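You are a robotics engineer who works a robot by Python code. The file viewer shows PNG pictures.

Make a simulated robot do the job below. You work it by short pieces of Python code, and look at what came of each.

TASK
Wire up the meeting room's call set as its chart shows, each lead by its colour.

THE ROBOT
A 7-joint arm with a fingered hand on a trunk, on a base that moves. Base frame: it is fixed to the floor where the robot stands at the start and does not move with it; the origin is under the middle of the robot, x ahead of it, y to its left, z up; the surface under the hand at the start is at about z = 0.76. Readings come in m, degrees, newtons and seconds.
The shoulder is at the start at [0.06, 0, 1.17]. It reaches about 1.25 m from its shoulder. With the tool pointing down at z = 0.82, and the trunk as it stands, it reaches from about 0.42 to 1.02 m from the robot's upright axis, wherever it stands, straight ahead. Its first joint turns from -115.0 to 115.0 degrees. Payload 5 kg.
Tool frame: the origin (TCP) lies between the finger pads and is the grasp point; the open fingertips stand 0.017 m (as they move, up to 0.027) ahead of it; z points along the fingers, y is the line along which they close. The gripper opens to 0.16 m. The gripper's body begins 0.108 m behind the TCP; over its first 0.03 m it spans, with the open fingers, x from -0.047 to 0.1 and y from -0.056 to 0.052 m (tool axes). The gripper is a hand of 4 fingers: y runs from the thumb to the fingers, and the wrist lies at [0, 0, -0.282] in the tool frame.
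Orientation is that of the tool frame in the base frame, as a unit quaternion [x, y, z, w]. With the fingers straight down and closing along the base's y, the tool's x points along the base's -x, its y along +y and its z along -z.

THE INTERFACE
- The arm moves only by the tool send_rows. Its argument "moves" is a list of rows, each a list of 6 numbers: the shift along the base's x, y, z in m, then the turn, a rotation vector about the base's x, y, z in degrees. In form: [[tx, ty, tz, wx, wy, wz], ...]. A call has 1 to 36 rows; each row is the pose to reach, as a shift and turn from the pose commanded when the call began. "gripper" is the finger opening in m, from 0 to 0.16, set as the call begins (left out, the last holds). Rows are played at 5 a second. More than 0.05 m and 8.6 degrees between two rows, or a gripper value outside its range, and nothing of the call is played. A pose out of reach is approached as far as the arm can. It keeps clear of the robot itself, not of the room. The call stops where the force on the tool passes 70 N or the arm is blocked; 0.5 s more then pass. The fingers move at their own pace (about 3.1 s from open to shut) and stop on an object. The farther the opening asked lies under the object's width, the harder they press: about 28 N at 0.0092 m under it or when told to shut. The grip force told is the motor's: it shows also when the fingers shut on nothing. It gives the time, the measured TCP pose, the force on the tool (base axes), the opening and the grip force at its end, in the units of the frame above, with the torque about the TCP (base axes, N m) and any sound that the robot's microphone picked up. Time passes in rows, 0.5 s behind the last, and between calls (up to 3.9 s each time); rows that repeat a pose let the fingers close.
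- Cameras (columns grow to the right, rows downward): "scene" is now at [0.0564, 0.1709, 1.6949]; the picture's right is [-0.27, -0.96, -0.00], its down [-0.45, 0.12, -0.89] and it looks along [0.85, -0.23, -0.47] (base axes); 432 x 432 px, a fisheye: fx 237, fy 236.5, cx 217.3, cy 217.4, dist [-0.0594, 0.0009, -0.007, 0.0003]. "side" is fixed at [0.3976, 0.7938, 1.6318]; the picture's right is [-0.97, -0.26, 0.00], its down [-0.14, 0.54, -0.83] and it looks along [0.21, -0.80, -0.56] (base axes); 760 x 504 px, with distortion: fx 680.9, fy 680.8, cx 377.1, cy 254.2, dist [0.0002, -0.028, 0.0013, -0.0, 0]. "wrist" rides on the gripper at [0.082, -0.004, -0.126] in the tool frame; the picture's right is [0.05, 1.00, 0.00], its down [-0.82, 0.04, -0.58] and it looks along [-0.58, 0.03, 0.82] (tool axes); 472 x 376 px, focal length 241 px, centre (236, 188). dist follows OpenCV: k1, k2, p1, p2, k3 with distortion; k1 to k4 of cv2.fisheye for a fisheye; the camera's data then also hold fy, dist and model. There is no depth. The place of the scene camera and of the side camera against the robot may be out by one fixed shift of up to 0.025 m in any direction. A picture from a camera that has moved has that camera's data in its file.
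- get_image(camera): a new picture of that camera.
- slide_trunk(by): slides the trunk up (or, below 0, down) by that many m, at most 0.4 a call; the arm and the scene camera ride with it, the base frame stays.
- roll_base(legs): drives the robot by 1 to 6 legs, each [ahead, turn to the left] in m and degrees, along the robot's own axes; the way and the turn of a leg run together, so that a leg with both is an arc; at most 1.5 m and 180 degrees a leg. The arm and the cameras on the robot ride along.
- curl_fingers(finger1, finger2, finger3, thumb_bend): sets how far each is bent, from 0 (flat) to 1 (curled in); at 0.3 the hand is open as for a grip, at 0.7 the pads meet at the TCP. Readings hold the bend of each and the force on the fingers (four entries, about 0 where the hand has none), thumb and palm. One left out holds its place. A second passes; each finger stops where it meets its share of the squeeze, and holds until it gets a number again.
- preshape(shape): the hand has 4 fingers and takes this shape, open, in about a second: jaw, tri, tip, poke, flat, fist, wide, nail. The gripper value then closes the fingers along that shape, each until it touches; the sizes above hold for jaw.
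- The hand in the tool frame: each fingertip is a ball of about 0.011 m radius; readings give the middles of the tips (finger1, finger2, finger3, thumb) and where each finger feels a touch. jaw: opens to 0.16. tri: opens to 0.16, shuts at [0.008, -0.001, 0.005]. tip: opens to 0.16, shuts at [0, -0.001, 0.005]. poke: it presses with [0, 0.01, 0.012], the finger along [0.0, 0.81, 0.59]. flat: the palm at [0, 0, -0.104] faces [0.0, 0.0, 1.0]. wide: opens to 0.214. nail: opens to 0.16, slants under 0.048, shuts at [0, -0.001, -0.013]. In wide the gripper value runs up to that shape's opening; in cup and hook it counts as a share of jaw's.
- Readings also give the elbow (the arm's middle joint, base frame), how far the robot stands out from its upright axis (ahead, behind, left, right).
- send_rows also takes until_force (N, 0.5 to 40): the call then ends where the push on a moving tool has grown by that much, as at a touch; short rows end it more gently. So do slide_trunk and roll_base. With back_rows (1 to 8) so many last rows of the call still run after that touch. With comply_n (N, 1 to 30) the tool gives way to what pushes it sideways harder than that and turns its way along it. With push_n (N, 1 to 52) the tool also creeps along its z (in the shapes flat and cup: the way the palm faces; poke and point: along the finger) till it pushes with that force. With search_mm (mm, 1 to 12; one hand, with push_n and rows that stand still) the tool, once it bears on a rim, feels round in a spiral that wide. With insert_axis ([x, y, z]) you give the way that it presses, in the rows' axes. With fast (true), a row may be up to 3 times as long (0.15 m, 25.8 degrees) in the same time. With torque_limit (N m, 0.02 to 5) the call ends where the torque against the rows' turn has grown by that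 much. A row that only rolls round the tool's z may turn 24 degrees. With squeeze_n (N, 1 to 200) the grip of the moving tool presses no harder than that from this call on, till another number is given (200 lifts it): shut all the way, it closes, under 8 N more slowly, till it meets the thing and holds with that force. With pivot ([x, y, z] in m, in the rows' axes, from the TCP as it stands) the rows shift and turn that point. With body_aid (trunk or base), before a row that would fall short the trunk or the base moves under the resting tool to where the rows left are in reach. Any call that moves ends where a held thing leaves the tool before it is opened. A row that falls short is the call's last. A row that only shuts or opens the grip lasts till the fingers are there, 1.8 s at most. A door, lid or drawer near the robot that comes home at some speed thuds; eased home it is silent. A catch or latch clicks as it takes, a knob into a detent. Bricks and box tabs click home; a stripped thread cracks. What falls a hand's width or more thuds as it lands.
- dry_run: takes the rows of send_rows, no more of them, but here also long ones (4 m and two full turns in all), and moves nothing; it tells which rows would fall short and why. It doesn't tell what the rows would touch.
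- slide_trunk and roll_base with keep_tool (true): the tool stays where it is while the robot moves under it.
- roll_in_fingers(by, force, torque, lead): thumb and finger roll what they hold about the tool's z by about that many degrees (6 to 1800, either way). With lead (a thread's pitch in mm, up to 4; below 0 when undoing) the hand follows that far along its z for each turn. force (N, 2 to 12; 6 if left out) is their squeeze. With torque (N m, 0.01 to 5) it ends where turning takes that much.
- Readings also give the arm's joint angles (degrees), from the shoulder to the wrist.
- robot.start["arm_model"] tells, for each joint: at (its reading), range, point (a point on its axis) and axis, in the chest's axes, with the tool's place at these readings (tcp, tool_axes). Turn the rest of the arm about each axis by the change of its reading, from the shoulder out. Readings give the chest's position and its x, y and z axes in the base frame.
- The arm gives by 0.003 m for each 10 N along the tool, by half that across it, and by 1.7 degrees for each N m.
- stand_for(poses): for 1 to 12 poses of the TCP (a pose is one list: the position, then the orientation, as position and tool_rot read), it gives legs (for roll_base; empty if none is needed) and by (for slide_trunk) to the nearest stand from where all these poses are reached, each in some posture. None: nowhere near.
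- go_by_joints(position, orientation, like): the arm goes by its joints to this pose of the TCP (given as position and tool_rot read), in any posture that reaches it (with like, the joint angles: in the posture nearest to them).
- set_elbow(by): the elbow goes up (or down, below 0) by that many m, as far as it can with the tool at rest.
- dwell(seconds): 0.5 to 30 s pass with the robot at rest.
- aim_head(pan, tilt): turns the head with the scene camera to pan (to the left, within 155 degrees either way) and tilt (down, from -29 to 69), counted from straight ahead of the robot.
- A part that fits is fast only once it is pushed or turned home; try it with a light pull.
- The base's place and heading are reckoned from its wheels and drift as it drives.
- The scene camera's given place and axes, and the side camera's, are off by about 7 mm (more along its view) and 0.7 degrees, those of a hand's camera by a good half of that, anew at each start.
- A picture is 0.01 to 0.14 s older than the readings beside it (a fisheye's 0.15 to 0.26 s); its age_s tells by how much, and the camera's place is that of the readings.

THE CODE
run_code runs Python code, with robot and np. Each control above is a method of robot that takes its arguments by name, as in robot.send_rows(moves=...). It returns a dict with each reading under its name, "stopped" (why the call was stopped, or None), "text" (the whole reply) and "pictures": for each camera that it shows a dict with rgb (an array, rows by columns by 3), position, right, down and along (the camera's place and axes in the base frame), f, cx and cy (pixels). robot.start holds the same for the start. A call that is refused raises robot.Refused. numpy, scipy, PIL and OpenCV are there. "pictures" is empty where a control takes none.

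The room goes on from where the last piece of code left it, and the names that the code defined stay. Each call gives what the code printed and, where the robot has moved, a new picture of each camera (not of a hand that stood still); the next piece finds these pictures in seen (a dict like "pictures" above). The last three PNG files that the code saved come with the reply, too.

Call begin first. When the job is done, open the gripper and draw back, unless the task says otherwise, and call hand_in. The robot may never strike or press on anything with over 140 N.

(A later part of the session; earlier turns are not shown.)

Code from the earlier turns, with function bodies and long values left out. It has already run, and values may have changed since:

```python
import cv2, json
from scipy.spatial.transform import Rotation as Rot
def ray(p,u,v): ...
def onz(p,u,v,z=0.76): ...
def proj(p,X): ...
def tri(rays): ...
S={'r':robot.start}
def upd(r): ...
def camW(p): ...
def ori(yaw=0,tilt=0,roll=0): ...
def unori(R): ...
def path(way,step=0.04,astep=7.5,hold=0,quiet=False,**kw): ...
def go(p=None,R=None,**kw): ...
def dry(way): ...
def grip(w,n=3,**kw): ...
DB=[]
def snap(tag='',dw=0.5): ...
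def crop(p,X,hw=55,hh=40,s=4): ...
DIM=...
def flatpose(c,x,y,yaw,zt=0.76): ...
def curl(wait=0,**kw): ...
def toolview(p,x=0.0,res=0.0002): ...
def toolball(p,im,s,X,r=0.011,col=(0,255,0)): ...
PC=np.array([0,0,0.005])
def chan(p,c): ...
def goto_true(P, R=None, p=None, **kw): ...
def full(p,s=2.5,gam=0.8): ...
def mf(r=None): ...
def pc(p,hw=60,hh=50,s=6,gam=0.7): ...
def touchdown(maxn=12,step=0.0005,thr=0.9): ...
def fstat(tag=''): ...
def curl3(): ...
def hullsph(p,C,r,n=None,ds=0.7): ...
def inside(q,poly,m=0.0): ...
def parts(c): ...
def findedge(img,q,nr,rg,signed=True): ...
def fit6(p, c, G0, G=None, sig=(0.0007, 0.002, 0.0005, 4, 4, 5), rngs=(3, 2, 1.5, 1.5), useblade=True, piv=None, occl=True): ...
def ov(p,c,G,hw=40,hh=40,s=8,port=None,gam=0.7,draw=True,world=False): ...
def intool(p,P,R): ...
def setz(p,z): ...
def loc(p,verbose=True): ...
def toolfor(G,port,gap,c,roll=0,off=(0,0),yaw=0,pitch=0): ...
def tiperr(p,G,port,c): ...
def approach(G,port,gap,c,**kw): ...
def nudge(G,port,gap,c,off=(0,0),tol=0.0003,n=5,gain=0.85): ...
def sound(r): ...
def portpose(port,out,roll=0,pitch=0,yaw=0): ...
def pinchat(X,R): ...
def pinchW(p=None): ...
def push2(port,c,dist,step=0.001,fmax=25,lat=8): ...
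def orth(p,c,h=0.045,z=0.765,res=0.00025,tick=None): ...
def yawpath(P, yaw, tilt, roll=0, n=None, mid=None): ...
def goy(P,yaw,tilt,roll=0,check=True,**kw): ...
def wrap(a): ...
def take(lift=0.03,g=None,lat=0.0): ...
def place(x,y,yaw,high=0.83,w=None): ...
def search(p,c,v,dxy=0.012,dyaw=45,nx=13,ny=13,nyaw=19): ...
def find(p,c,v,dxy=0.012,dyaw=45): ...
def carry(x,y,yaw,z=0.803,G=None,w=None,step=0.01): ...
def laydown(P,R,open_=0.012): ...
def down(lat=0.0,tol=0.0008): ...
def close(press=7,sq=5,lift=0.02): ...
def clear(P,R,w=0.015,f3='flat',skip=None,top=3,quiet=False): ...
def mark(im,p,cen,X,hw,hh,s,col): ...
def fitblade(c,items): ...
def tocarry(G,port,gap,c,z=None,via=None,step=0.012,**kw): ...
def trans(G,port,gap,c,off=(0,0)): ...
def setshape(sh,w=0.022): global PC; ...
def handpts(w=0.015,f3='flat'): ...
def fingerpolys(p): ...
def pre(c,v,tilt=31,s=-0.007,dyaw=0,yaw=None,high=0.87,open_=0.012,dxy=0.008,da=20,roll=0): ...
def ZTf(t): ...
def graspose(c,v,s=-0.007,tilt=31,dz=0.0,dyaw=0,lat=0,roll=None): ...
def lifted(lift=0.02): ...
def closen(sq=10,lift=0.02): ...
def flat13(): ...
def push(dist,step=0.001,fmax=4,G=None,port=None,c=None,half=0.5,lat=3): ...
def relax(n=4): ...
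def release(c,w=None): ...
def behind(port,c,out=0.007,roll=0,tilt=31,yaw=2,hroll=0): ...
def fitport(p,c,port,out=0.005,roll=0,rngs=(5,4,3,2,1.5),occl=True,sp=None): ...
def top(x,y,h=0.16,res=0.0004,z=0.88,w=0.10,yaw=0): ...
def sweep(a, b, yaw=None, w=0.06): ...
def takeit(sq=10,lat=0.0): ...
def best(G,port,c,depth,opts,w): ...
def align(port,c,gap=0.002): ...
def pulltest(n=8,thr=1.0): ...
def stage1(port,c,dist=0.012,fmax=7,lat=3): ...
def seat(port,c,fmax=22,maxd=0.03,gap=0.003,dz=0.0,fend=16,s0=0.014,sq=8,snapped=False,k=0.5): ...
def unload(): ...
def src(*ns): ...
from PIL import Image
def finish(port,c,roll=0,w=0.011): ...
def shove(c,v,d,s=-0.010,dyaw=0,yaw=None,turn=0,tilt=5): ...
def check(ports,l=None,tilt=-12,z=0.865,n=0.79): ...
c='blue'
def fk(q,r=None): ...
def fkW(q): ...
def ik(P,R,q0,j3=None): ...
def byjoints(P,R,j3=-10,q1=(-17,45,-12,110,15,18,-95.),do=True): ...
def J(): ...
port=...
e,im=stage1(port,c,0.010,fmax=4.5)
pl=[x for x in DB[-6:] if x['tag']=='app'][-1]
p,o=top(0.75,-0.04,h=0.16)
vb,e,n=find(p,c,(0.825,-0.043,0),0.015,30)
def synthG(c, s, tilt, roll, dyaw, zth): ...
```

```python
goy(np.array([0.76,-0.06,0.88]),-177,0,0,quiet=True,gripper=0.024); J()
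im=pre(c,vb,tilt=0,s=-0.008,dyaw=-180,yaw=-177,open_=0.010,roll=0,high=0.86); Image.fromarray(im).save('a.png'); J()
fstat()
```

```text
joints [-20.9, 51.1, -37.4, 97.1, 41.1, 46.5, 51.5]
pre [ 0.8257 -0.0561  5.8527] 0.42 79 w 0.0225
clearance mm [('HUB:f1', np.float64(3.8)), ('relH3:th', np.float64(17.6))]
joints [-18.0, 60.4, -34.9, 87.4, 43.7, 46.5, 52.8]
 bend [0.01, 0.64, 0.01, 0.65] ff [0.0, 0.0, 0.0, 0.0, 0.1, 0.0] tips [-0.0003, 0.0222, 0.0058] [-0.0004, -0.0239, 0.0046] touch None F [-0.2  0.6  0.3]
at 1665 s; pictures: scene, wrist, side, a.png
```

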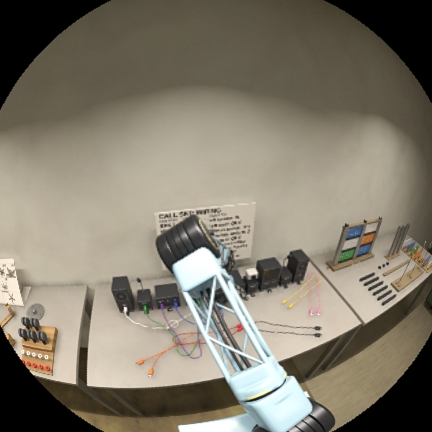

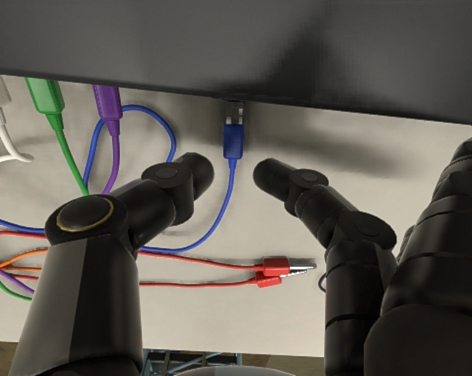

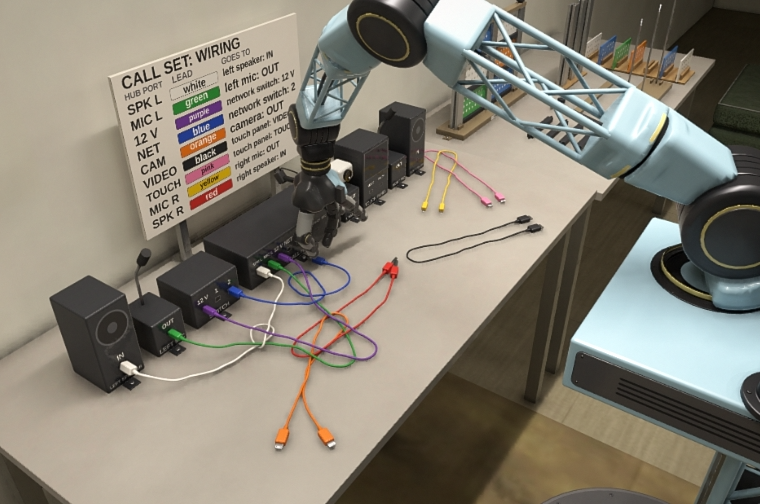

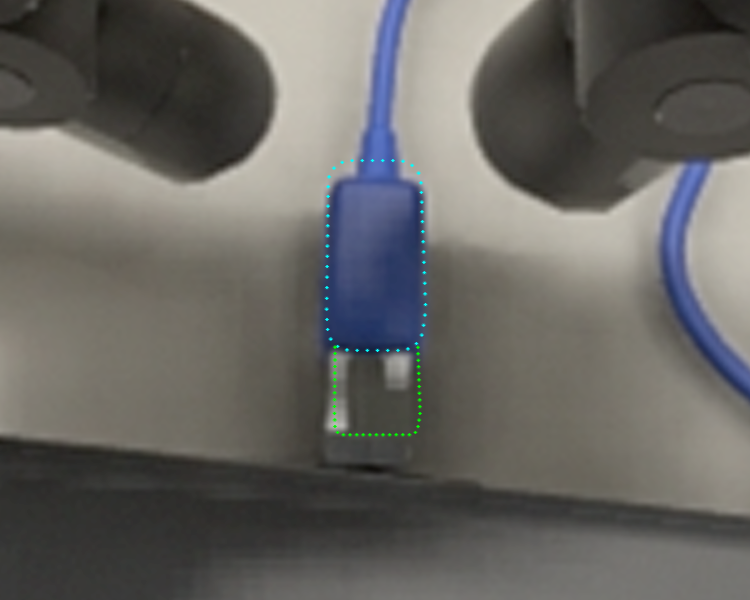

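```python
p=S['pre']['p']; v=np.array([0.8295,-0.0560,3.5])
P,R=graspose(c,v,-0.006,0,0.004,-183); clear(P-[0,0,0.004],R,0.024,f3='loose')
goto_true(P,R,step=0.006,hold=3,p=p,quiet=True); print(mf())
touchdown(10,0.0007); go(S['cmd'][0]+[0,0,0.0004],quiet=True)
pa=snap('down'); G0=intool(pa,*flatpose(c,*v)); S['hold']=dict(c=c,G0=G0,G=G0,pa=pa)
grip(0.0,1,squeeze_n=6); upd(robot.dwell(seconds=1.5)); fstat('closed')
r=go(S['cmd'][0]+[-0.004,0,0.005],step=0.001,hold=1,quiet=True); fstat('lift')
if S['r']['finger forces'][1]>1:
    P,R=carry(0.782,-0.115,-8,z=0.787,step=0.006); laydown(P,R,0.010)
p,o=top(0.75,-0.09,h=0.16); Image.fromarray(o).save('b.png')
vb,e,n=find(p,c,(0.782,-0.115,-10),0.015,40); print(vb,e,n); J()
```

```text
clearance mm [('HUB:f1', np.float64(12.0)), ('relH3:th', np.float64(13.2)), ('plugH3:th', np.float64(18.4))]
[-0.1319  0.1015 -0.19  ]
touchdown 5 [ 0.8104 -0.0571  0.7795] [-0.12  0.12  1.72] [0.1, 0.0, 0.0, 0.0, 2.5, 0.0] [None, None, None, [-0.0003, -0.0272, 0.0187]]
closed bend [0.23, 0.67, 0.23, 0.68] ff [0.1, 5.8, 0.0, 0.1, 8.8, 0.1] tips [-0.0008, 0.0159, 0.0062] [-0.0001, -0.0172, 0.0049] touch [None, [0.0004, 0.0085, 0.0061], None, [0.0001, -0.0126, 0.0102]] F [0.  1.  2.9]
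lift bend [0.23, 0.67, 0.23, 0.68] ff [0.1, 5.9, 0.0, 0.1, 5.8, 0.0] tips [-0.0008, 0.0159, 0.0062] [-0.0001, -0.0172, 0.0049] touch [None, [-0.0004, 0.0078, 0.0054], None, [-0.0004, -0.0073, 0.0059]] F [-0.2  0.3  0.7]
touchdown 4 [ 0.7634 -0.114   0.7792] [-0.28  0.26  2.83] [0.1, 6.1, 0.1, 0.1, 8.9, 0.0] [None, [0.0001, 0.0085, 0.0052], None, [-0.0003, -0.0109, 0.0104]]
would fall short: row 7 (row 7: joint 7 at its end (1 is at the shoulder); short by 0.001 m and 38.0 degrees; another posture of the arm reaches the last pose; with body_aid the robot looks for a place from which the rows are in reach)
fingertips at the last pose, as now bent (base frame): [[0.783, -0.246, 0.893], [0.777, -0.352, 0.873], [0.84, -0.265, 0.894], [0.761, -0.396, 0.874]]
Traceback (most recent call last):
  File "code124", line 10, in <module>
    p,o=top(0.75,-0.09,h=0.16); Image.fromarray(o).save('b.png')
        ~~~^^^^^^^^^^^^^^^^^^^
  File "code68", line 4, in top
    S['roll']=0; goy((min(x,0.77),y,z),yaw,0,quiet=True,gripper=w); p=snap('top')
                 ~~~^^^^^^^^^^^^^^^^^^^^^^^^^^^^^^^^^^^^^^^^^^^^^^
  File "code36", line 26, in goy
    if not t.startswith('every row'): print(t); raise Exception('not in reach')
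                                                ^^^^^^^^^^^^^^^^^^^^^^^^^^^^^^^
Exception: not in reach
at 1694 s; pictures: scene, wrist, side
```

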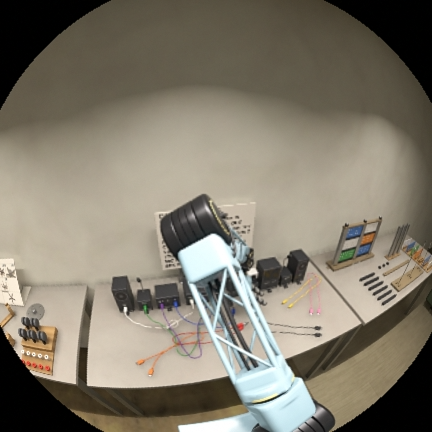

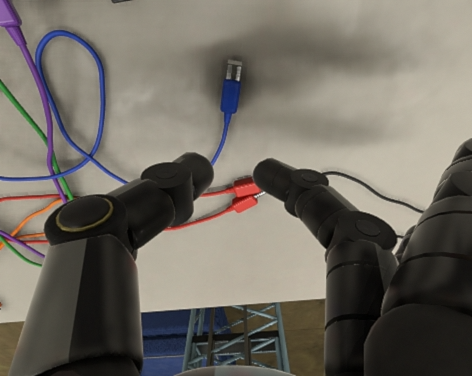

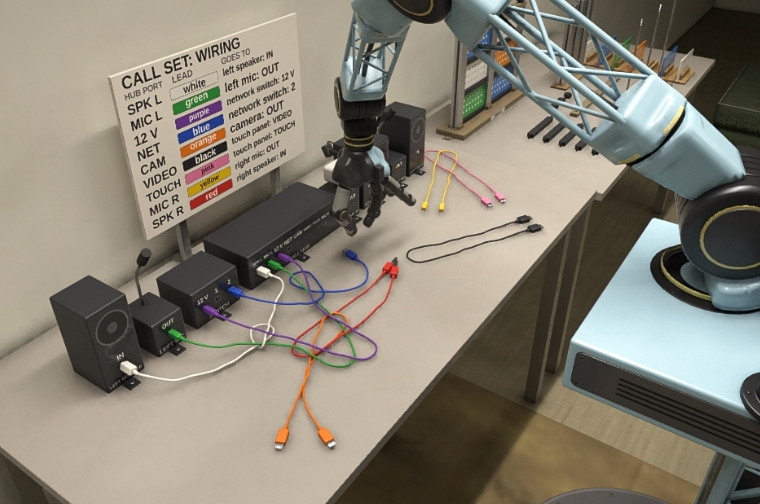

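```python
print(S['yaw'],unori(S['cmd'][1]),S['cmd'][0]); J()
for y in (-100,-50,-20,0): print(y,dry(yawpath(np.array([0.75,-0.09,0.88]),y,0,0))[:120])
```

```text
-191.23178363564864 [168.7682  -0.0067   0.1149] [ 0.7429 -0.112   0.86  ]
joints [-17.7, 52.7, -38.5, 99.1, 44.9, 44.5, 57.7]
-100 every row is in reach
fingertips at the last pose, as now bent (base frame): [[0.892, -0.408, 0.893], [0.788, -0.384, 0.
-50 every row is in reach
fingertips at the last pose, as now bent (base frame): [[0.875, -0.302, 0.893], [0.79, -0.365, 0.8
-20 every row is in reach
fingertips at the last pose, as now bent (base frame): [[0.825, -0.258, 0.893], [0.783, -0.356, 0.
0 would fall short: row 7 (row 7: joint 7 at its end (1 is at the shoulder); short by 0.001 m and 38.0 degrees; another po
at 1694 s; pictures: scene, wrist, side
```

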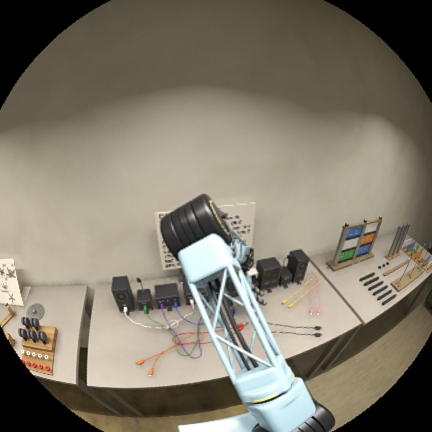

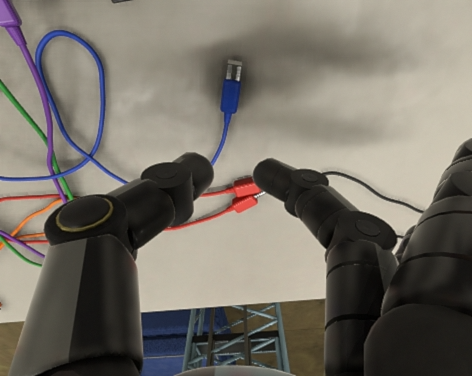

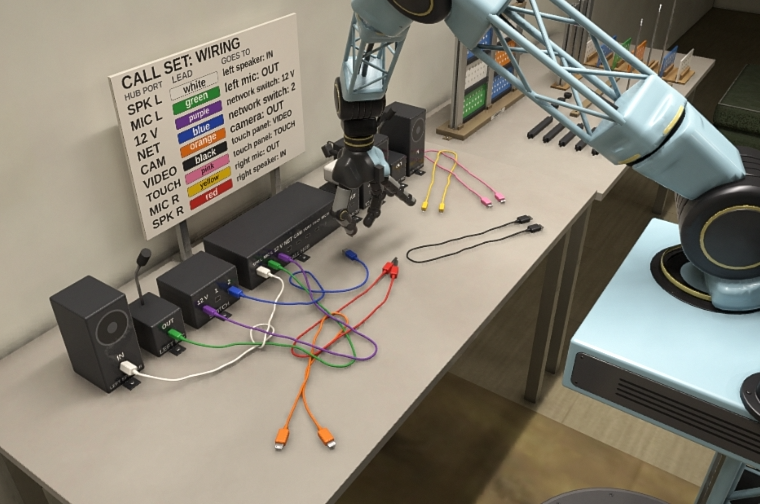

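```python
def goy(P,yaw,tilt,roll=0,check=True,**kw):
    P=np.array(P,float)
    if abs(yaw-S['yaw'])>150:
        a=unori(S['cmd'][1]); r=goy((S['cmd'][0]+P)/2,(yaw+S['yaw'])/2,(a[1]+tilt)/2,(a[2]+roll)/2,check,**{k:v for k,v in kw.items() if k!='hold'})
        if r['stopped']: return r
    w=yawpath(P,yaw,tilt,roll)
    if check:
        t=dry(w)
        if not t.startswith('every row'): print(t); raise Exception('not in reach')
    r=path(w,**kw); S['yaw']=yaw; return r
p,o=top(0.75,-0.09,h=0.16); J()
vb,e,n=find(p,c,(0.782,-0.115,-10),0.015,40); print(vb,e,n)
im=pre(c,vb,tilt=6,s=-0.004,dyaw=3,open_=0.010,roll=2.5,high=0.86); Image.fromarray(im).save('a.png')
down()
im=close(press=3,sq=8); Image.fromarray(im).save('b.png')
if S['hold']['held']:
    flat13(); G=S['hold']['G']; port='H4'
    best(G,port,c,0.0045,[(2,0,0),(3,0,0),(3.5,-1,1),(4,-2,1)],0.0115)
```

```text
joints [11.4, 44.1, 5.4, 98.3, -6.4, 37.9, -92.3]
[  0.7816  -0.1175 -16.6106] 0.11712383261809996 80
pre [  0.781   -0.1187 -19.3133] 0.45 80 w 0.025
clearance mm [('relH3:f3', np.float64(-0.0)), ('plugH3:f3', np.float64(6.4))]
touchdown 1 [ 0.7585 -0.1103  0.7805] [ 0.01 -0.12  1.75] [0.0, 0.0, 0.0, 0.0, 2.7, 0.1] [None, None, None, [0.0087, -0.0279, 0.0186]]
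down [  0.7811  -0.1173 -18.6418] 0.37 80 s -3.7 lat -0.6 h 8.0
closed bend [0.24, 0.68, 0.27, 0.67] ff [0.0, 6.5, 0.0, 0.1, 7.9, 0.0] tips [-0.0004, 0.0149, 0.0055] [-0.0004, -0.0172, 0.004] touch [None, [0.0003, 0.007, 0.0077], None, [0.0022, -0.0101, 0.0089]] F [ 0.8 -0.3  2.7]
lift bend [0.24, 0.68, 0.27, 0.67] ff [0.1, 5.9, 0.0, 0.0, 6.0, 0.0] tips [-0.0004, 0.0149, 0.0055] [-0.0004, -0.0172, 0.004] touch [None, [0.0001, 0.0065, 0.0079], None, [-0.0004, -0.0081, 0.0069]] F [-0.9  0.3  0.7]
fit6 d(mm) [-0.43 -1.09  0.02] rot(r,p,y) [0.6 0.3 2.8] res 0.1 n 44 38
balls from rear centre (mm) [ 4.3 15.4  8. ] [  3.9 -16.7   8.4] hand vs plug ytr [-0.4  6.3  1.8]
flat bend [0.02, 0.68, 0.01, 0.67] ff [0.0, 5.9, 0.0, 0.1, 6.0, 0.0] tips [-0.0004, 0.0149, 0.0055] [-0.0004, -0.0172, 0.004] touch [None, [0.0003, 0.0069, 0.0086], None, [-0.001, -0.0082, 0.0071]] F [ 0.3 -0.2 -0.4]
(2, 0, 0) clearance mm [('HUB:f3', np.float64(-5.4)), ('plugH3:f2', np.float64(-0.7))]
(3, 0, 0) clearance mm [('HUB:f3', np.float64(-3.3)), ('plugH3:f2', np.float64(-0.1))]
(3.5, -1, 1) clearance mm [('HUB:f3', np.float64(-3.0)), ('plugH3:f2', np.float64(0.8))]
(4, -2, 1) clearance mm [('HUB:f3', np.float64(-2.8)), ('plugH3:f2', np.float64(1.3))]
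at 1727 s; pictures: scene, wrist, side, a.png, b.png
```

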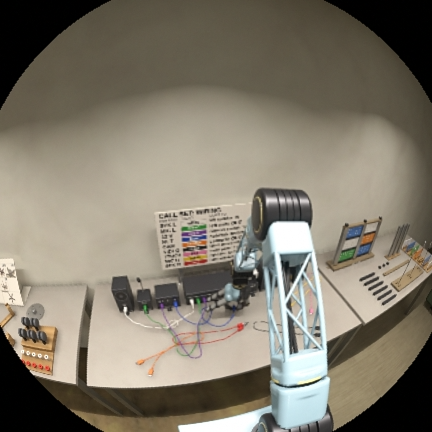

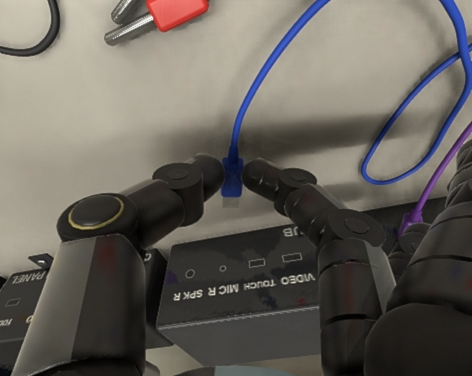

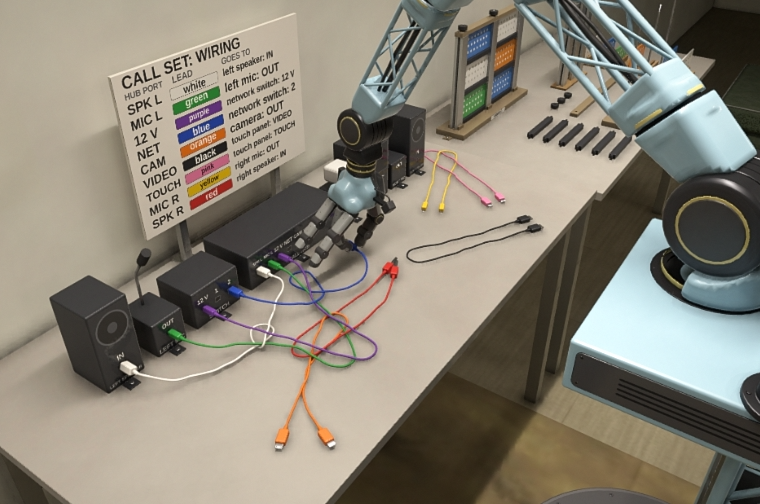

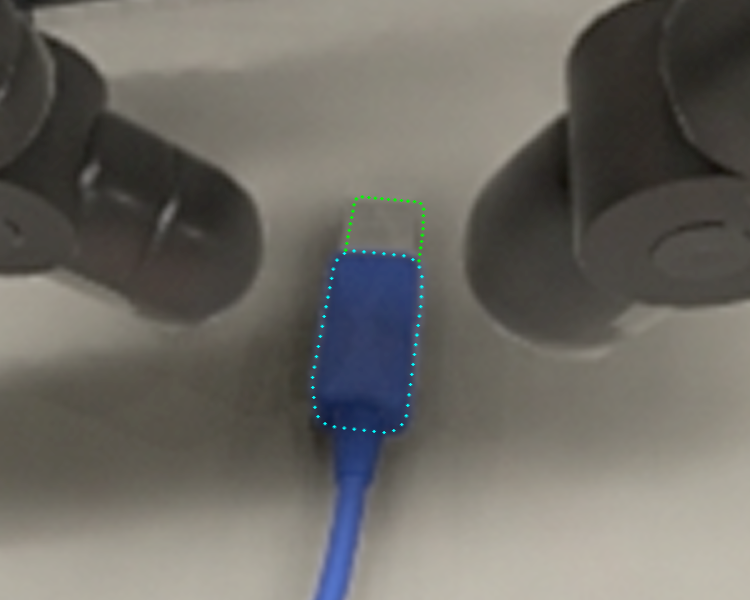

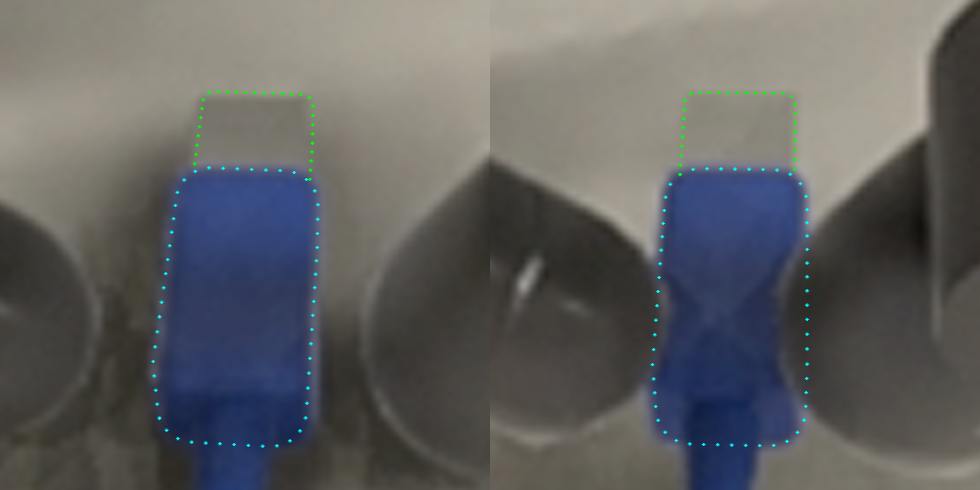

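```python
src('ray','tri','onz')
ps=[x for x in DB if x['tag']=='behind']
rays=[]
for x in ps:
    im=x['rgb'].astype(int); m=((im[...,0]>150)&(im[...,1]>120)&(im[...,2]<70)).astype(np.uint8); m[:230]=0
    m=cv2.morphologyEx(m,cv2.MORPH_CLOSE,np.ones((9,9),np.uint8)); n,lab,st,cen=cv2.connectedComponentsWithStats(m)
    if n>1:
        k=1+st[1:,4].argmax(); print(x['position'].round(3),st[k],cen[k].round(1))
```

```text
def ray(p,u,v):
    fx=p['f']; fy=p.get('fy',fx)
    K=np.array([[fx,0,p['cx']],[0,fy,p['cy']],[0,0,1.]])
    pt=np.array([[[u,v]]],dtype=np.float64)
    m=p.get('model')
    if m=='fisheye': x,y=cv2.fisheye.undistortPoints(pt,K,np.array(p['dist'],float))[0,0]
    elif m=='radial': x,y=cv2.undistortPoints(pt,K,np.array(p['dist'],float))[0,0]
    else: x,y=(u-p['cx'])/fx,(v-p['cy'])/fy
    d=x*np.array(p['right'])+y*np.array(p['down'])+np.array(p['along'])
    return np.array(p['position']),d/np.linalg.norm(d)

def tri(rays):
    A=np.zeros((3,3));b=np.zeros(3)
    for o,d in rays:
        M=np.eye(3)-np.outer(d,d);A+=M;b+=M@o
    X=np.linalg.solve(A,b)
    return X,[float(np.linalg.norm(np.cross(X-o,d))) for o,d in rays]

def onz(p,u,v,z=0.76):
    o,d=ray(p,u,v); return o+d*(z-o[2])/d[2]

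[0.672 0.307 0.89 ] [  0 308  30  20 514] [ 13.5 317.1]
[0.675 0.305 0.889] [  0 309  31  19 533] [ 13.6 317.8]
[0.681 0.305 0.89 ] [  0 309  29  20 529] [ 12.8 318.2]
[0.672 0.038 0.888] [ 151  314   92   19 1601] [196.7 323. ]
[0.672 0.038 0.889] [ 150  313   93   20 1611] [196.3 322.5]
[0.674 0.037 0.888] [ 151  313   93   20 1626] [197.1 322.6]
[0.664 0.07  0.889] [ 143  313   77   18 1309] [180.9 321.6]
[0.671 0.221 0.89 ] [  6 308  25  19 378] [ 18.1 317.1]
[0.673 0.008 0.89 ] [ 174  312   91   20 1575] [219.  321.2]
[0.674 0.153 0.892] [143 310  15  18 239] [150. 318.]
at 1727 s; pictures: none, as the robot has not moved
```

```python
rays=[]
for x in ps:
    im=x['rgb'].astype(int); m=((im[...,0]>150)&(im[...,1]>120)&(im[...,2]<70)).astype(np.uint8); m[:230]=0
    m=cv2.morphologyEx(m,cv2.MORPH_CLOSE,np.ones((9,9),np.uint8)); n,lab,st,cen=cv2.connectedComponentsWithStats(m)
    if n>1:
        k=1+st[1:,4].argmax(); rays.append(ray(x,st[k,0]+st[k,2]-0.5,cen[k,1]))
print(tri(rays))
x=ps[-2]
Image.fromarray(cv2.resize(x['rgb'][::-1,::-1],None,fx=2,fy=2)).save('a.png')
X,_=tri(rays)
for u,v in ((220,272),(220,258),(220,245),(220,225)):
    o,d=ray(x,u,v); print(v,(o+d*(X[0]-o[0])/d[0]).round(3),onz(x,u,v,0.846).round(3))
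```

```text
(array([1.0114, 0.0746, 0.9219]), [0.01215428035706319, 0.020722358204939943, 0.022165112857904255, 0.0018461356583265424, 0.0011039318888278482, 0.0011594569460096728, 0.0019364294536746856, 0.059639448918428054, 0.004135590349713748, 0.00973630672678485])
272 [1.011 0.012 0.865] [1.272 0.015 0.846]
258 [1.011 0.011 0.847] [1.022 0.011 0.846]
245 [1.011 0.01  0.83 ] [0.921 0.009 0.846]
225 [1.011 0.008 0.802] [0.842 0.008 0.846]
at 1727 s; pictures: a.png
```

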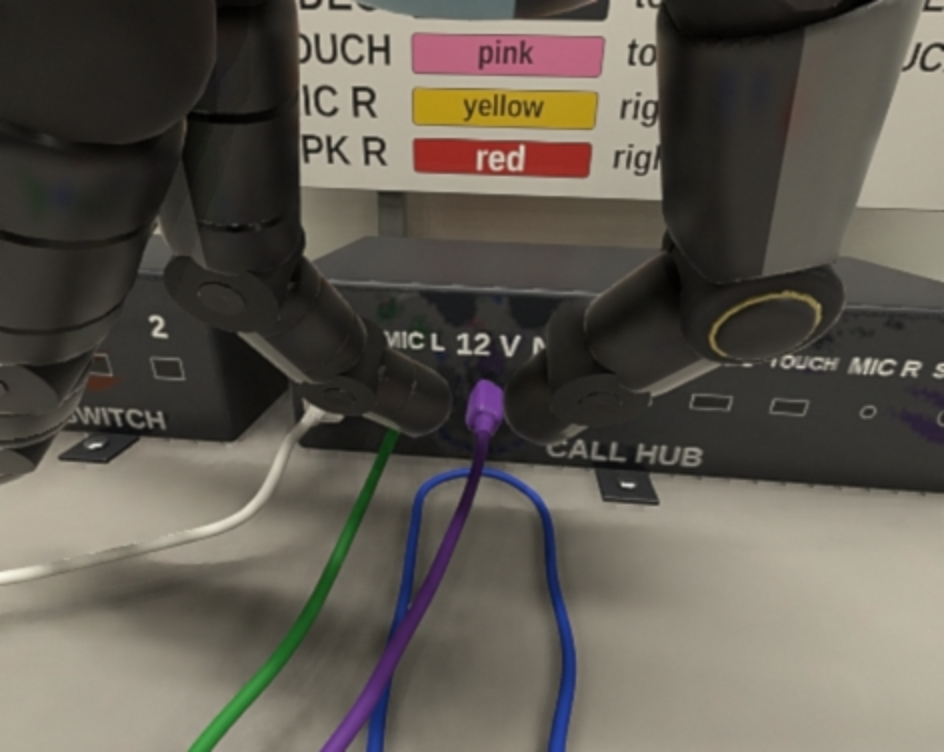

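```python
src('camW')
sd=camW(seen['side']); x=ps[-1]
print(tri([ray(sd,146,239),ray(x,246,273.5)]))
Image.fromarray(np.hstack([cv2.resize(x['rgb'][244:304,216:276],None,fx=8,fy=8),cv2.resize(seen['side']['rgb'][209:269,116:176],None,fx=8,fy=8)])).save('a.png')
print(onz(sd,204,238,0.846),onz(sd,296,181,0.846),onz(sd,246,262,0.846))
```

```text
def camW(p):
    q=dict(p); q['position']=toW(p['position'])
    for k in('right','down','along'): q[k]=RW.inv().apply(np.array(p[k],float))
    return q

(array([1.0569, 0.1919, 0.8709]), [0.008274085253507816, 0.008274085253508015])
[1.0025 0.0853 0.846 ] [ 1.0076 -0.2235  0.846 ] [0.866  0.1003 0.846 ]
at 1727 s; pictures: a.png
```

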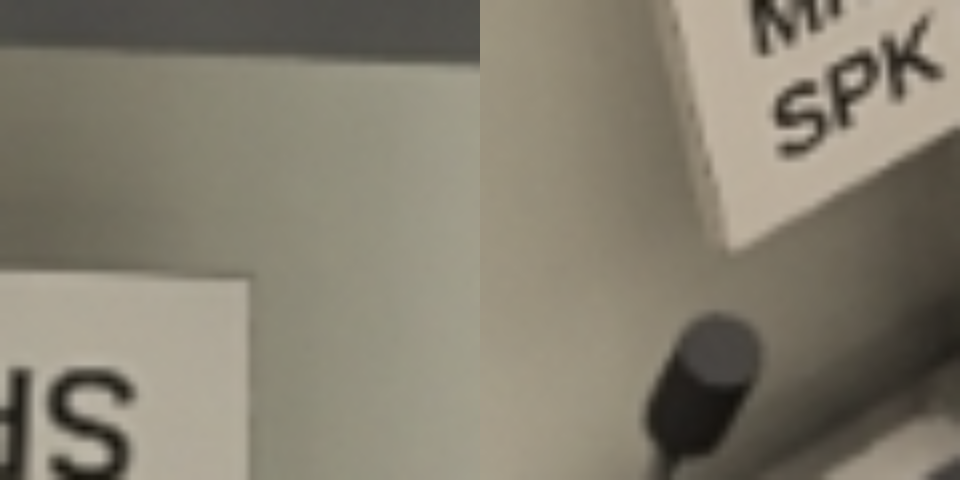

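```python
G=S['hold']['G']
def edgepose(G,c,l,hd,d,dz,s=-0.004):
    Rp=Rot.from_euler('z',hd,degrees=True); X=np.array([0.8651+0.0042*l+d,l,0.846+DIM[c][2]/2+dz]); Pp=X+Rp.apply([DIM[c][0]+s,0,0])
    R=Rp*G[1].inv(); return Pp-R.apply(G[0]),R
P,R=edgepose(G,c,-0.07,-65,0.006,0.012); a=unori(R); print(P,a); clear(P,R,0.012,top=4)
go(S['cmd'][0]+[0,0,0.03],step=0.006,quiet=True)
r=goy([0.78,-0.09,0.89],-30,a[1],a[2],step=0.008,astep=3,quiet=True)
r=goy(P+[0,0,0.008],a[0],a[1],a[2],step=0.008,astep=3,quiet=True,hold=3); fstat(); print(mf()); J()
r=go(P,R,step=0.004,hold=2,quiet=True)
p=snap('edge'); G=fit6(p,c,G); S['hold']['G']=G
Pp=p['pose'][0]+p['pose'][1].apply(G[0]); print(Pp,(p['pose'][1]*G[1]).as_euler('ZYX',degrees=True))
im=p['rgb'].copy()
for l in np.arange(-0.2,0.1,0.01):
    u,v=proj(p,np.array([0.8651+0.0042*l,l,0.846]))[0]; cv2.circle(im,(int(round(u)),int(round(v))),1,(255,0,0),-1)
Image.fromarray(cv2.resize(im[::-1,::-1],None,fx=2.5,fy=2.5)).save('a.png')
```

```text
[ 0.8709 -0.0695  0.8777] [-65.405    6.3446   1.8156]
clearance mm [('HUB:f2', np.float64(15.8)), ('plugH3:f2', np.float64(88.5)), ('relH3:f2', np.float64(92.9)), ('plugH2:f2', np.float64(113.3))]
 bend [0.02, 0.68, 0.01, 0.67] ff [0.1, 5.7, 0.0, 0.0, 6.0, 0.0] tips [-0.0004, 0.0149, 0.0055] [-0.0004, -0.0172, 0.004] touch [None, [0.0003, 0.0072, 0.0077], None, [0.0004, -0.0082, 0.0066]] F [ 0.   0.1 -0.3]
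[ 0.0295  0.0955 -0.32  ]
joints [-6.2, 52.9, -15.4, 80.8, 11.0, 43.0, -35.1]
fit6 d(mm) [-0.2   1.16  0.85] rot(r,p,y) [-2.7  1.9 -1.5] res 0.15 n 43 49
[ 0.8805 -0.0914  0.8636] [-66.476    1.8839  -2.3636]
at 1735 s; pictures: scene, wrist, side, a.png
```

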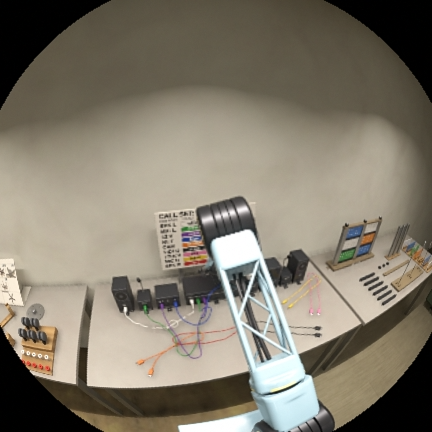

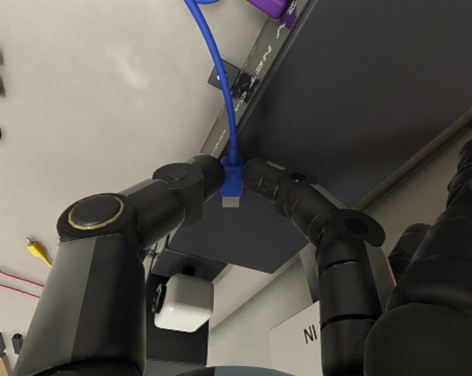

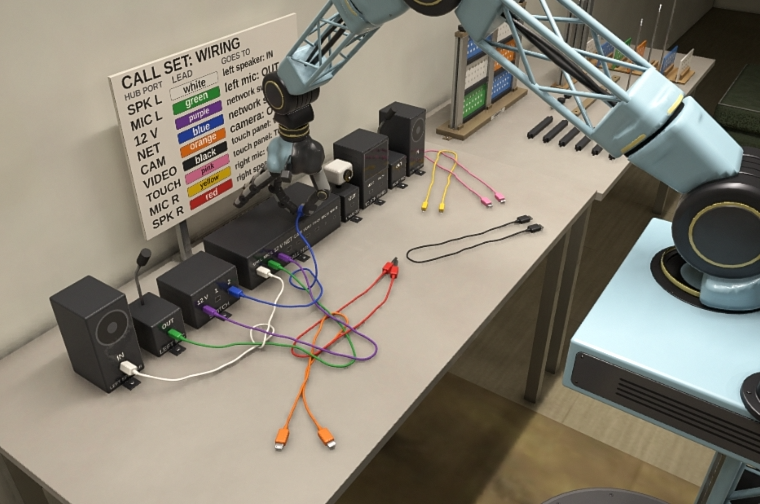

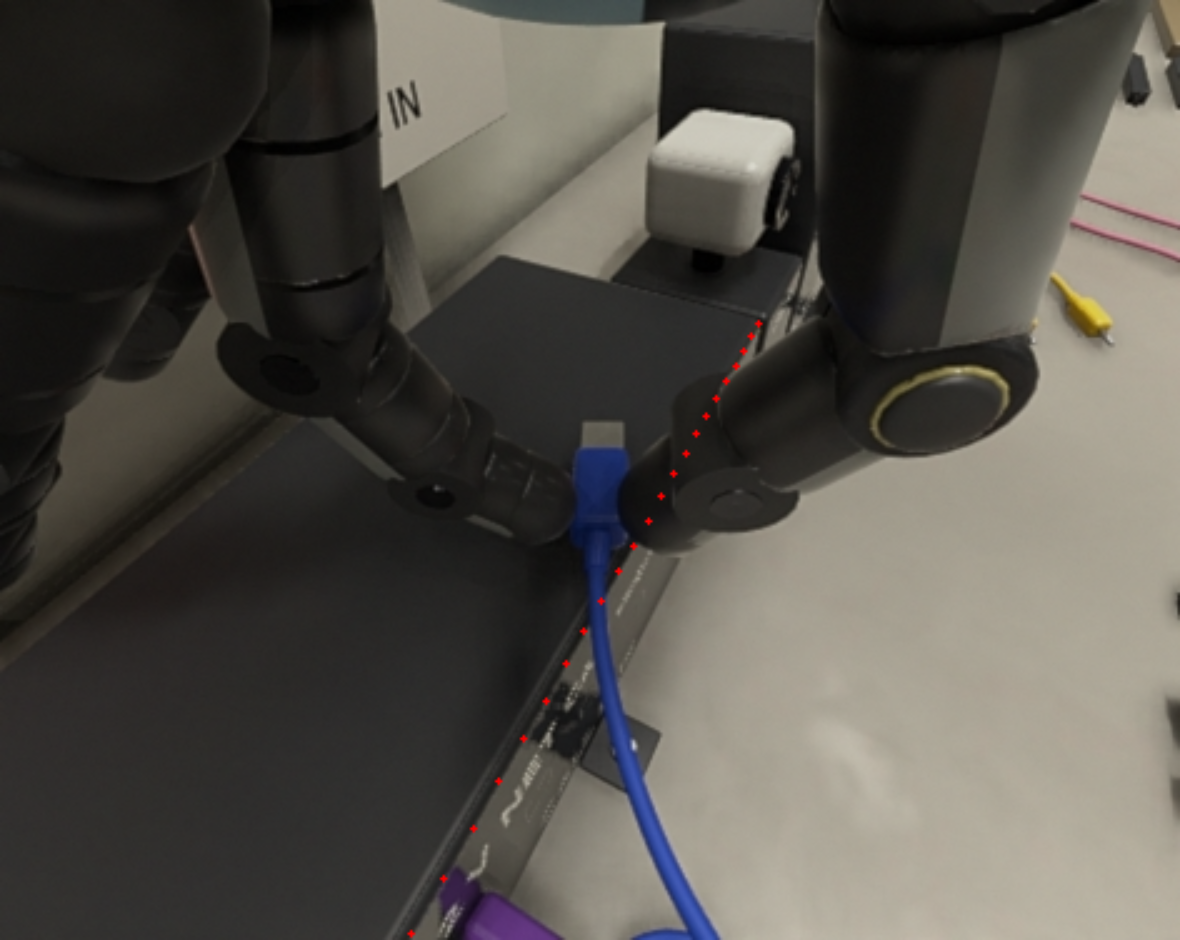

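```python
Gs=synthG('blue',-0.004,6,13,0,0.003); best(Gs,'H4','blue',0.0045,[(2,0,0),(3,0,0),(3,-2,0)],0.0115)
grip(0.0,2,squeeze_n=5); fstat('soft')
Rn=ori(-65.5,5,13); X=np.array([0.8648+0.0055,-0.07,0.8528+0.0065+0.007]); Pn=X-Rn.apply(PC)
goto_true(Pn,Rn,p=p,step=0.003,astep=2.5,hold=3,quiet=True); print(mf()); out=[]
for k in range(22):
    r=go(S['cmd'][0]+[0,0,-0.0008],hold=3,quiet=True); f=mf(); ff=r['finger forces']; tc=r.get('touch') or [None]*4
    out.append('%.1f F[%.1f %.1f %.1f] f2 %.1f th %.1f tz %s'%((pinchW()[2]-0.8528)*1000,*f,ff[1],ff[4],[None if t is None else round(t[2]*1000,1) for t in (tc[1],tc[3])]))
    if f[2]>7.5 or r['stopped'] or (tc[1] is not None and tc[1][2]>0.0105): break
print('\n'.join(out))
p=snap('edge'); G2=fit6(p,c,G,sig=(0.001,0.002,0.003,10,4,4)); print((p['pose'][1]*G2[1]).as_euler('ZYX',degrees=True),p['pose'][0]+p['pose'][1].apply(G2[0]))
Image.fromarray(np.hstack([ov(p,c,G2,35,35,8,draw=d) for d in (1,0)])).save('a.png')
```

```text
(2, 0, 0) clearance mm [('HUB:f3', np.float64(1.4)), ('plugH3:f2', np.float64(1.4))]
(3, 0, 0) clearance mm [('plugH3:f2', np.float64(2.0)), ('HUB:f3', np.float64(2.5))]
(3, -2, 0) clearance mm [('HUB:f3', np.float64(1.6)), ('plugH3:f2', np.float64(2.6))]
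soft bend [0.12, 0.68, 0.14, 0.67] ff [0.0, 3.9, 0.0, 0.0, 4.1, 0.0] tips [-0.0004, 0.0149, 0.0055] [-0.0004, -0.0172, 0.004] touch [None, [0.0003, 0.0068, 0.0096], None, [0.0002, -0.0085, 0.0062]] F [-0.2  0.2 -0.4]
[ 0.1358  0.1548 -0.32  ]
11.4 F[-0.0 -0.4 -0.3] f2 4.1 th 4.2 tz [9.0, 7.7]
11.0 F[-0.5 -0.1 -0.4] f2 4.1 th 4.2 tz [8.9, 7.3]
10.1 F[-0.1 0.1 -0.0] f2 3.9 th 4.3 tz [8.7, 6.5]
10.1 F[0.2 0.2 -0.3] f2 4.0 th 4.2 tz [8.4, 6.5]
9.9 F[0.1 -0.0 0.4] f2 4.1 th 4.4 tz [8.7, 7.4]
7.5 F[-0.4 0.5 1.3] f2 4.3 th 4.4 tz [8.9, 7.1]
8.6 F[0.4 0.3 1.9] f2 4.6 th 4.5 tz [9.3, 5.5]
8.4 F[0.5 0.0 3.0] f2 4.7 th 4.6 tz [8.6, 6.6]
6.8 F[0.6 0.5 3.0] f2 5.0 th 4.8 tz [8.3, 6.2]
6.8 F[0.4 0.2 3.1] f2 5.0 th 4.9 tz [9.1, 6.5]
6.4 F[0.1 0.8 4.6] f2 6.0 th 4.8 tz [9.4, 5.2]
7.8 F[-0.1 0.3 6.2] f2 6.8 th 5.5 tz [7.9, 6.2]
7.7 F[-0.1 0.9 6.9] f2 7.1 th 5.4 tz [8.0, 6.5]
6.2 F[-0.3 0.5 8.6] f2 7.7 th 6.0 tz [7.8, 5.7]
fit6 d(mm) [-2.31 -0.4   4.19] rot(r,p,y) [-2.6 -1.   2. ] res 0.19 n 50 51
[-64.2748   2.0644   5.4827] [ 0.8786 -0.0878  0.8556]
at 1751 s; pictures: scene, wrist, side, a.png
```

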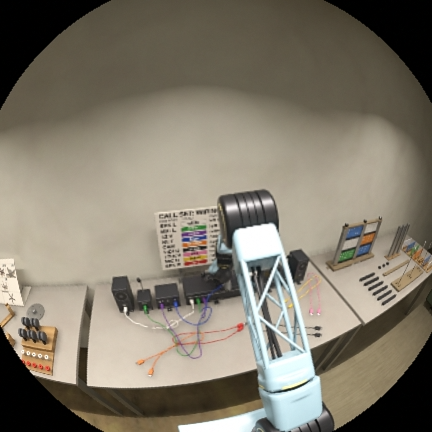

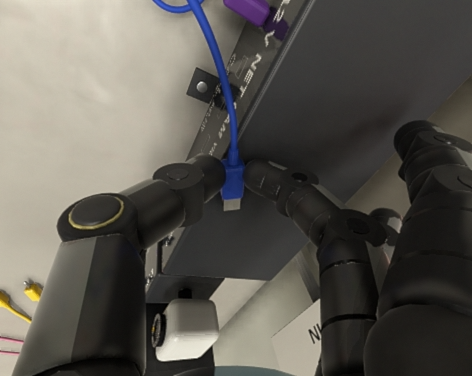

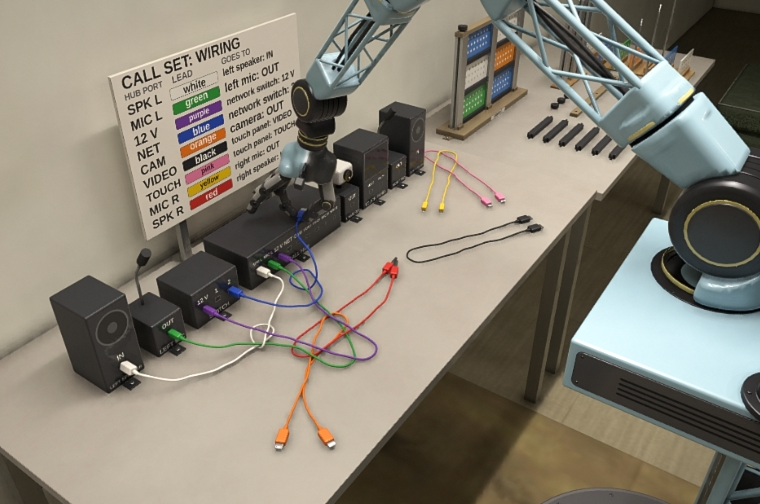

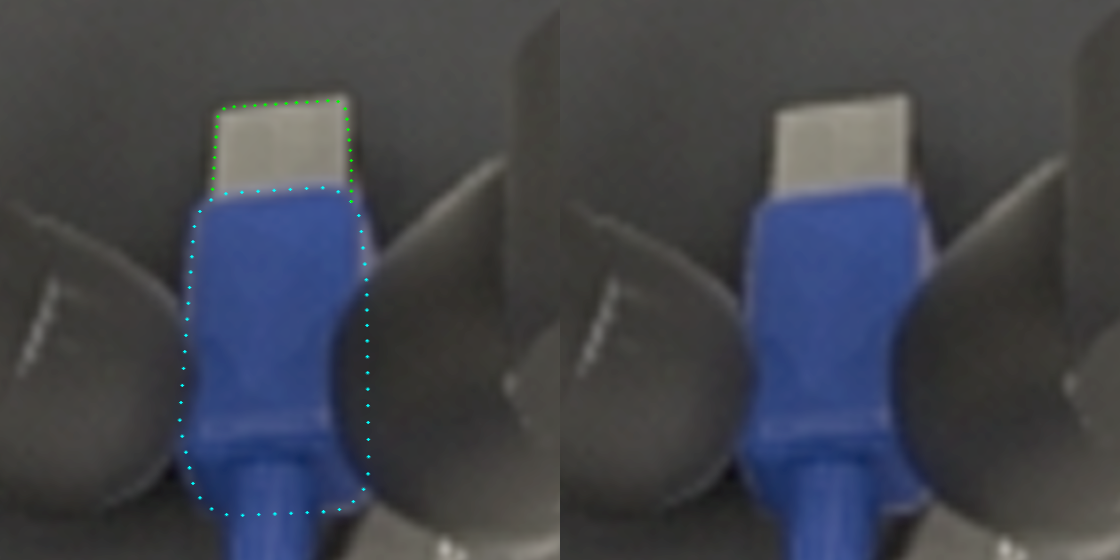

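```python
grip(0.0,3,squeeze_n=10); fstat('firm')
go(S['cmd'][0]+[0,0,0.012],step=0.002,hold=2,quiet=True); flat13()
p=snap('edge'); G3=fit6(p,c,G2,sig=(0.002,0.002,0.003,10,4,5)); 
def balls(G,p):
    fb=G[1].inv().apply(np.array(p['tips'][1])*[0,1,1]-G[0])+[DIM[c][0],0,0]; tb=G[1].inv().apply(np.array(p['tips'][3])*[0,1,1]-G[0])+[DIM[c][0],0,0]
    print('balls from rear centre (mm)',(fb*1000).round(1),(tb*1000).round(1),'hand vs plug ytr',unori(G[1].inv()).round(1))
balls(G3,p)
best(G3,'H4','blue',0.0045,[(2,0,0),(3,0,0),(3,-2,0),(3,1,1)],0.0115)
Image.fromarray(np.hstack([ov(p,c,G3,35,35,8,draw=d) for d in (1,0)])).save('a.png')
```

```text
firm bend [0.26, 0.68, 0.17, 0.67] ff [0.1, 11.1, 0.1, 0.1, 9.4, 0.0] tips [0.0009, 0.0153, 0.005] [0.0001, -0.0171, 0.0027] touch [None, [0.0003, 0.0083, 0.0083], None, [0.0003, -0.007, 0.0059]] F [-0.1  0.3  7.8]
flat bend [0.01, 0.7, 0.18, 0.69] ff [0.0, 8.5, 0.1, 0.0, 7.1, 0.1] tips [0.0001, 0.0107, 0.0054] [0.0001, -0.0143, 0.0041] touch [None, [-0.0016, 0.0071, 0.0159], None, [0.0, -0.0058, 0.0097]] F [ 0.1 -0.1 -0.1]
fit6 d(mm) [-2.99  0.86  0.01] rot(r,p,y) [-27.8   0.1  -3. ] res 0.13 n 25 53
balls from rear centre (mm) [9.4 8.3 8.3] [ 10.1 -13.   -4.9] hand vs plug ytr [ 2.4  7.8 34.8]
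(2, 0, 0) clearance mm [('plugH3:f2', np.float64(4.5)), ('relH3:f2', np.float64(8.7))]
(3, 0, 0) clearance mm [('plugH3:f2', np.float64(5.1)), ('HUB:th', np.float64(7.5))]
(3, -2, 0) clearance mm [('plugH3:f2', np.float64(5.4)), ('HUB:th', np.float64(6.8))]
(3, 1, 1) clearance mm [('plugH3:f2', np.float64(5.1)), ('HUB:th', np.float64(7.8))]
at 1759 s; pictures: scene, wrist, side, a.png
```

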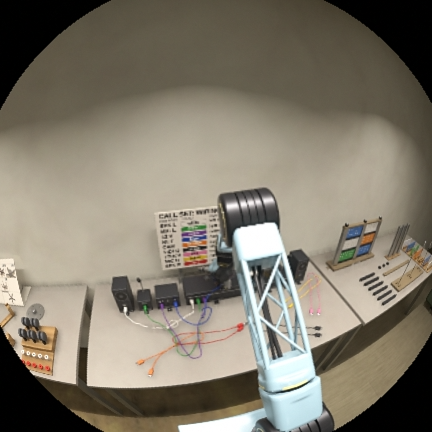

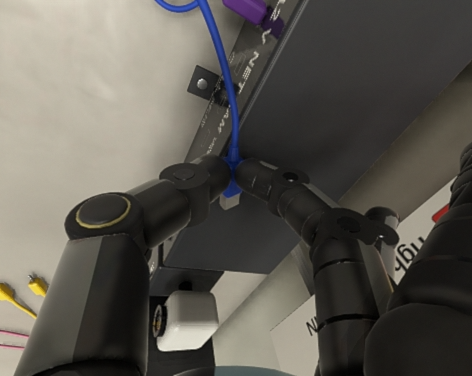

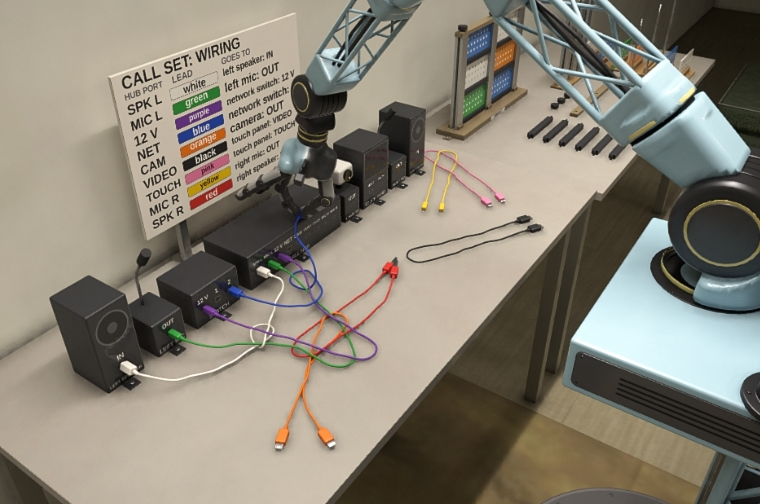

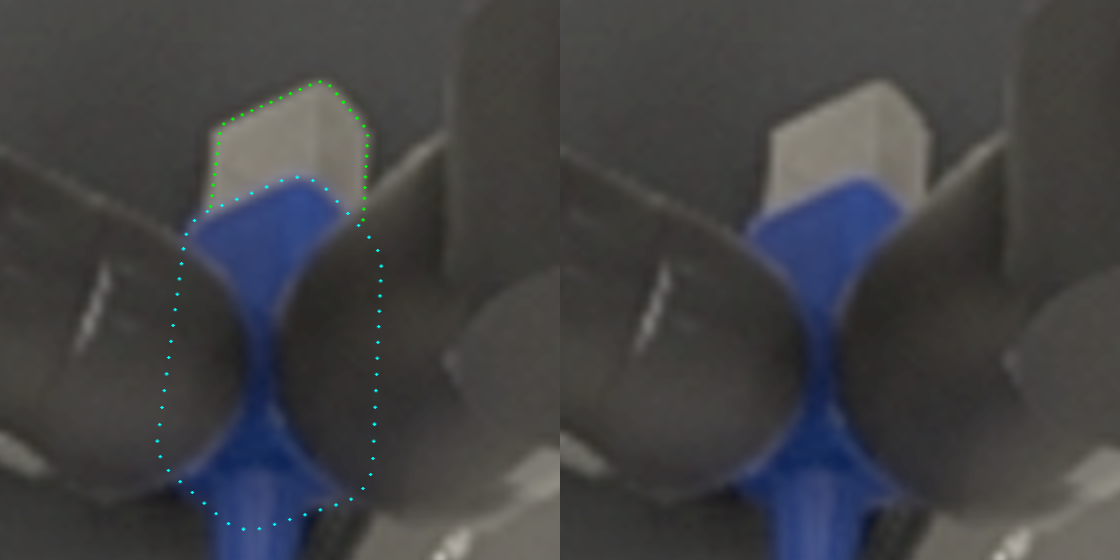

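```python
cam=p['pose'][1].inv().apply(p['position']-p['pose'][0]); ctr=G3[0]+G3[1].apply([-0.0135,0,0]); ry=(ctr-cam)/np.linalg.norm(ctr-cam); print(cam,ry)
for t in (0,0.005,0.010,0.015,0.02):
    Gt=(G3[0]+ry*t,G3[1]); Gt=fit6(p,c,Gt,sig=(0.0003,0.002,0.0003,10,6,5)); balls(Gt,p)
    print('   touches in plug frame',[((Gt[1].inv().apply(np.array(S['r']['touch'][i])-Gt[0])+[0.0269,0,0])*1000).round(1) for i in (1,3)])
upd(robot.dwell(seconds=5)); fstat(); p2=snap('edge')
Image.fromarray(np.hstack([ov(x,c,G3,35,35,8,draw=0) for x in (p,p2)])).save('a.png')
```

```text
[ 0.0803 -0.0019 -0.1229] [-0.5389  0.006   0.8424]
fit6 d(mm) [-0.03  0.04  0.04] rot(r,p,y) [-0.5  0.  -0.1] res 0.12 n 24 53
balls from rear centre (mm) [9.4 8.2 8.3] [ 10.2 -13.   -5.1] hand vs plug ytr [ 2.5  7.8 35.3]
   touches in plug frame [array([11.6, 11.3, -2.2]), array([ 9.9, -3.6, -5.1])]
fit6 d(mm) [-0.06 -0.04  0.1 ] rot(r,p,y) [-0.3 -1.2 -1.2] res 0.14 n 23 52
balls from rear centre (mm) [ 6.2  5.9 11.4] [  7.1 -15.2  -2. ] hand vs plug ytr [ 2.8  6.4 35.2]
   touches in plug frame [array([8.2, 9.1, 0.8]), array([ 6.7, -5.9, -2.1])]
fit6 d(mm) [-0.05  0.1   0.09] rot(r,p,y) [-0.9 -2.  -2.1] res 0.14 n 22 52
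balls from rear centre (mm) [ 3.   3.4 14.6] [  4.  -17.6   1. ] hand vs plug ytr [ 3.1  5.3 35.8]
   touches in plug frame [array([4.8, 6.7, 4. ]), array([ 3.5, -8.3,  1. ])]
fit6 d(mm) [-0.09  0.45  0.05] rot(r,p,y) [-1.5 -2.7 -3. ] res 0.16 n 22 52
balls from rear centre (mm) [-0.1  0.7 17.8] [  1.  -20.2   4. ] hand vs plug ytr [ 3.4  4.5 36.5]
   touches in plug frame [array([1.4, 4.1, 7.2]), array([  0.3, -10.9,   4.2])]
fit6 d(mm) [-0.16  1.11 -0.02] rot(r,p,y) [-2.4 -3.4 -3.9] res 0.14 n 22 45
balls from rear centre (mm) [-3.2 -2.4 21.1] [ -1.9 -23.    6.9] hand vs plug ytr [ 3.9  3.8 37.4]
   touches in plug frame [array([-1.8,  1.2, 10.6]), array([ -2.7, -13.7,   7.3])]
 bend [0.01, 0.7, 0.18, 0.69] ff [0.0, 8.5, 0.0, 0.0, 7.0, 0.0] tips [0.0001, 0.0107, 0.0054] [0.0001, -0.0143, 0.0041] touch [None, [-0.0013, 0.0071, 0.0157], None, [0.0, -0.0062, 0.0093]] F [-0.  -0.  -0.2]
at 1765 s; pictures: scene, wrist, side, a.png
```

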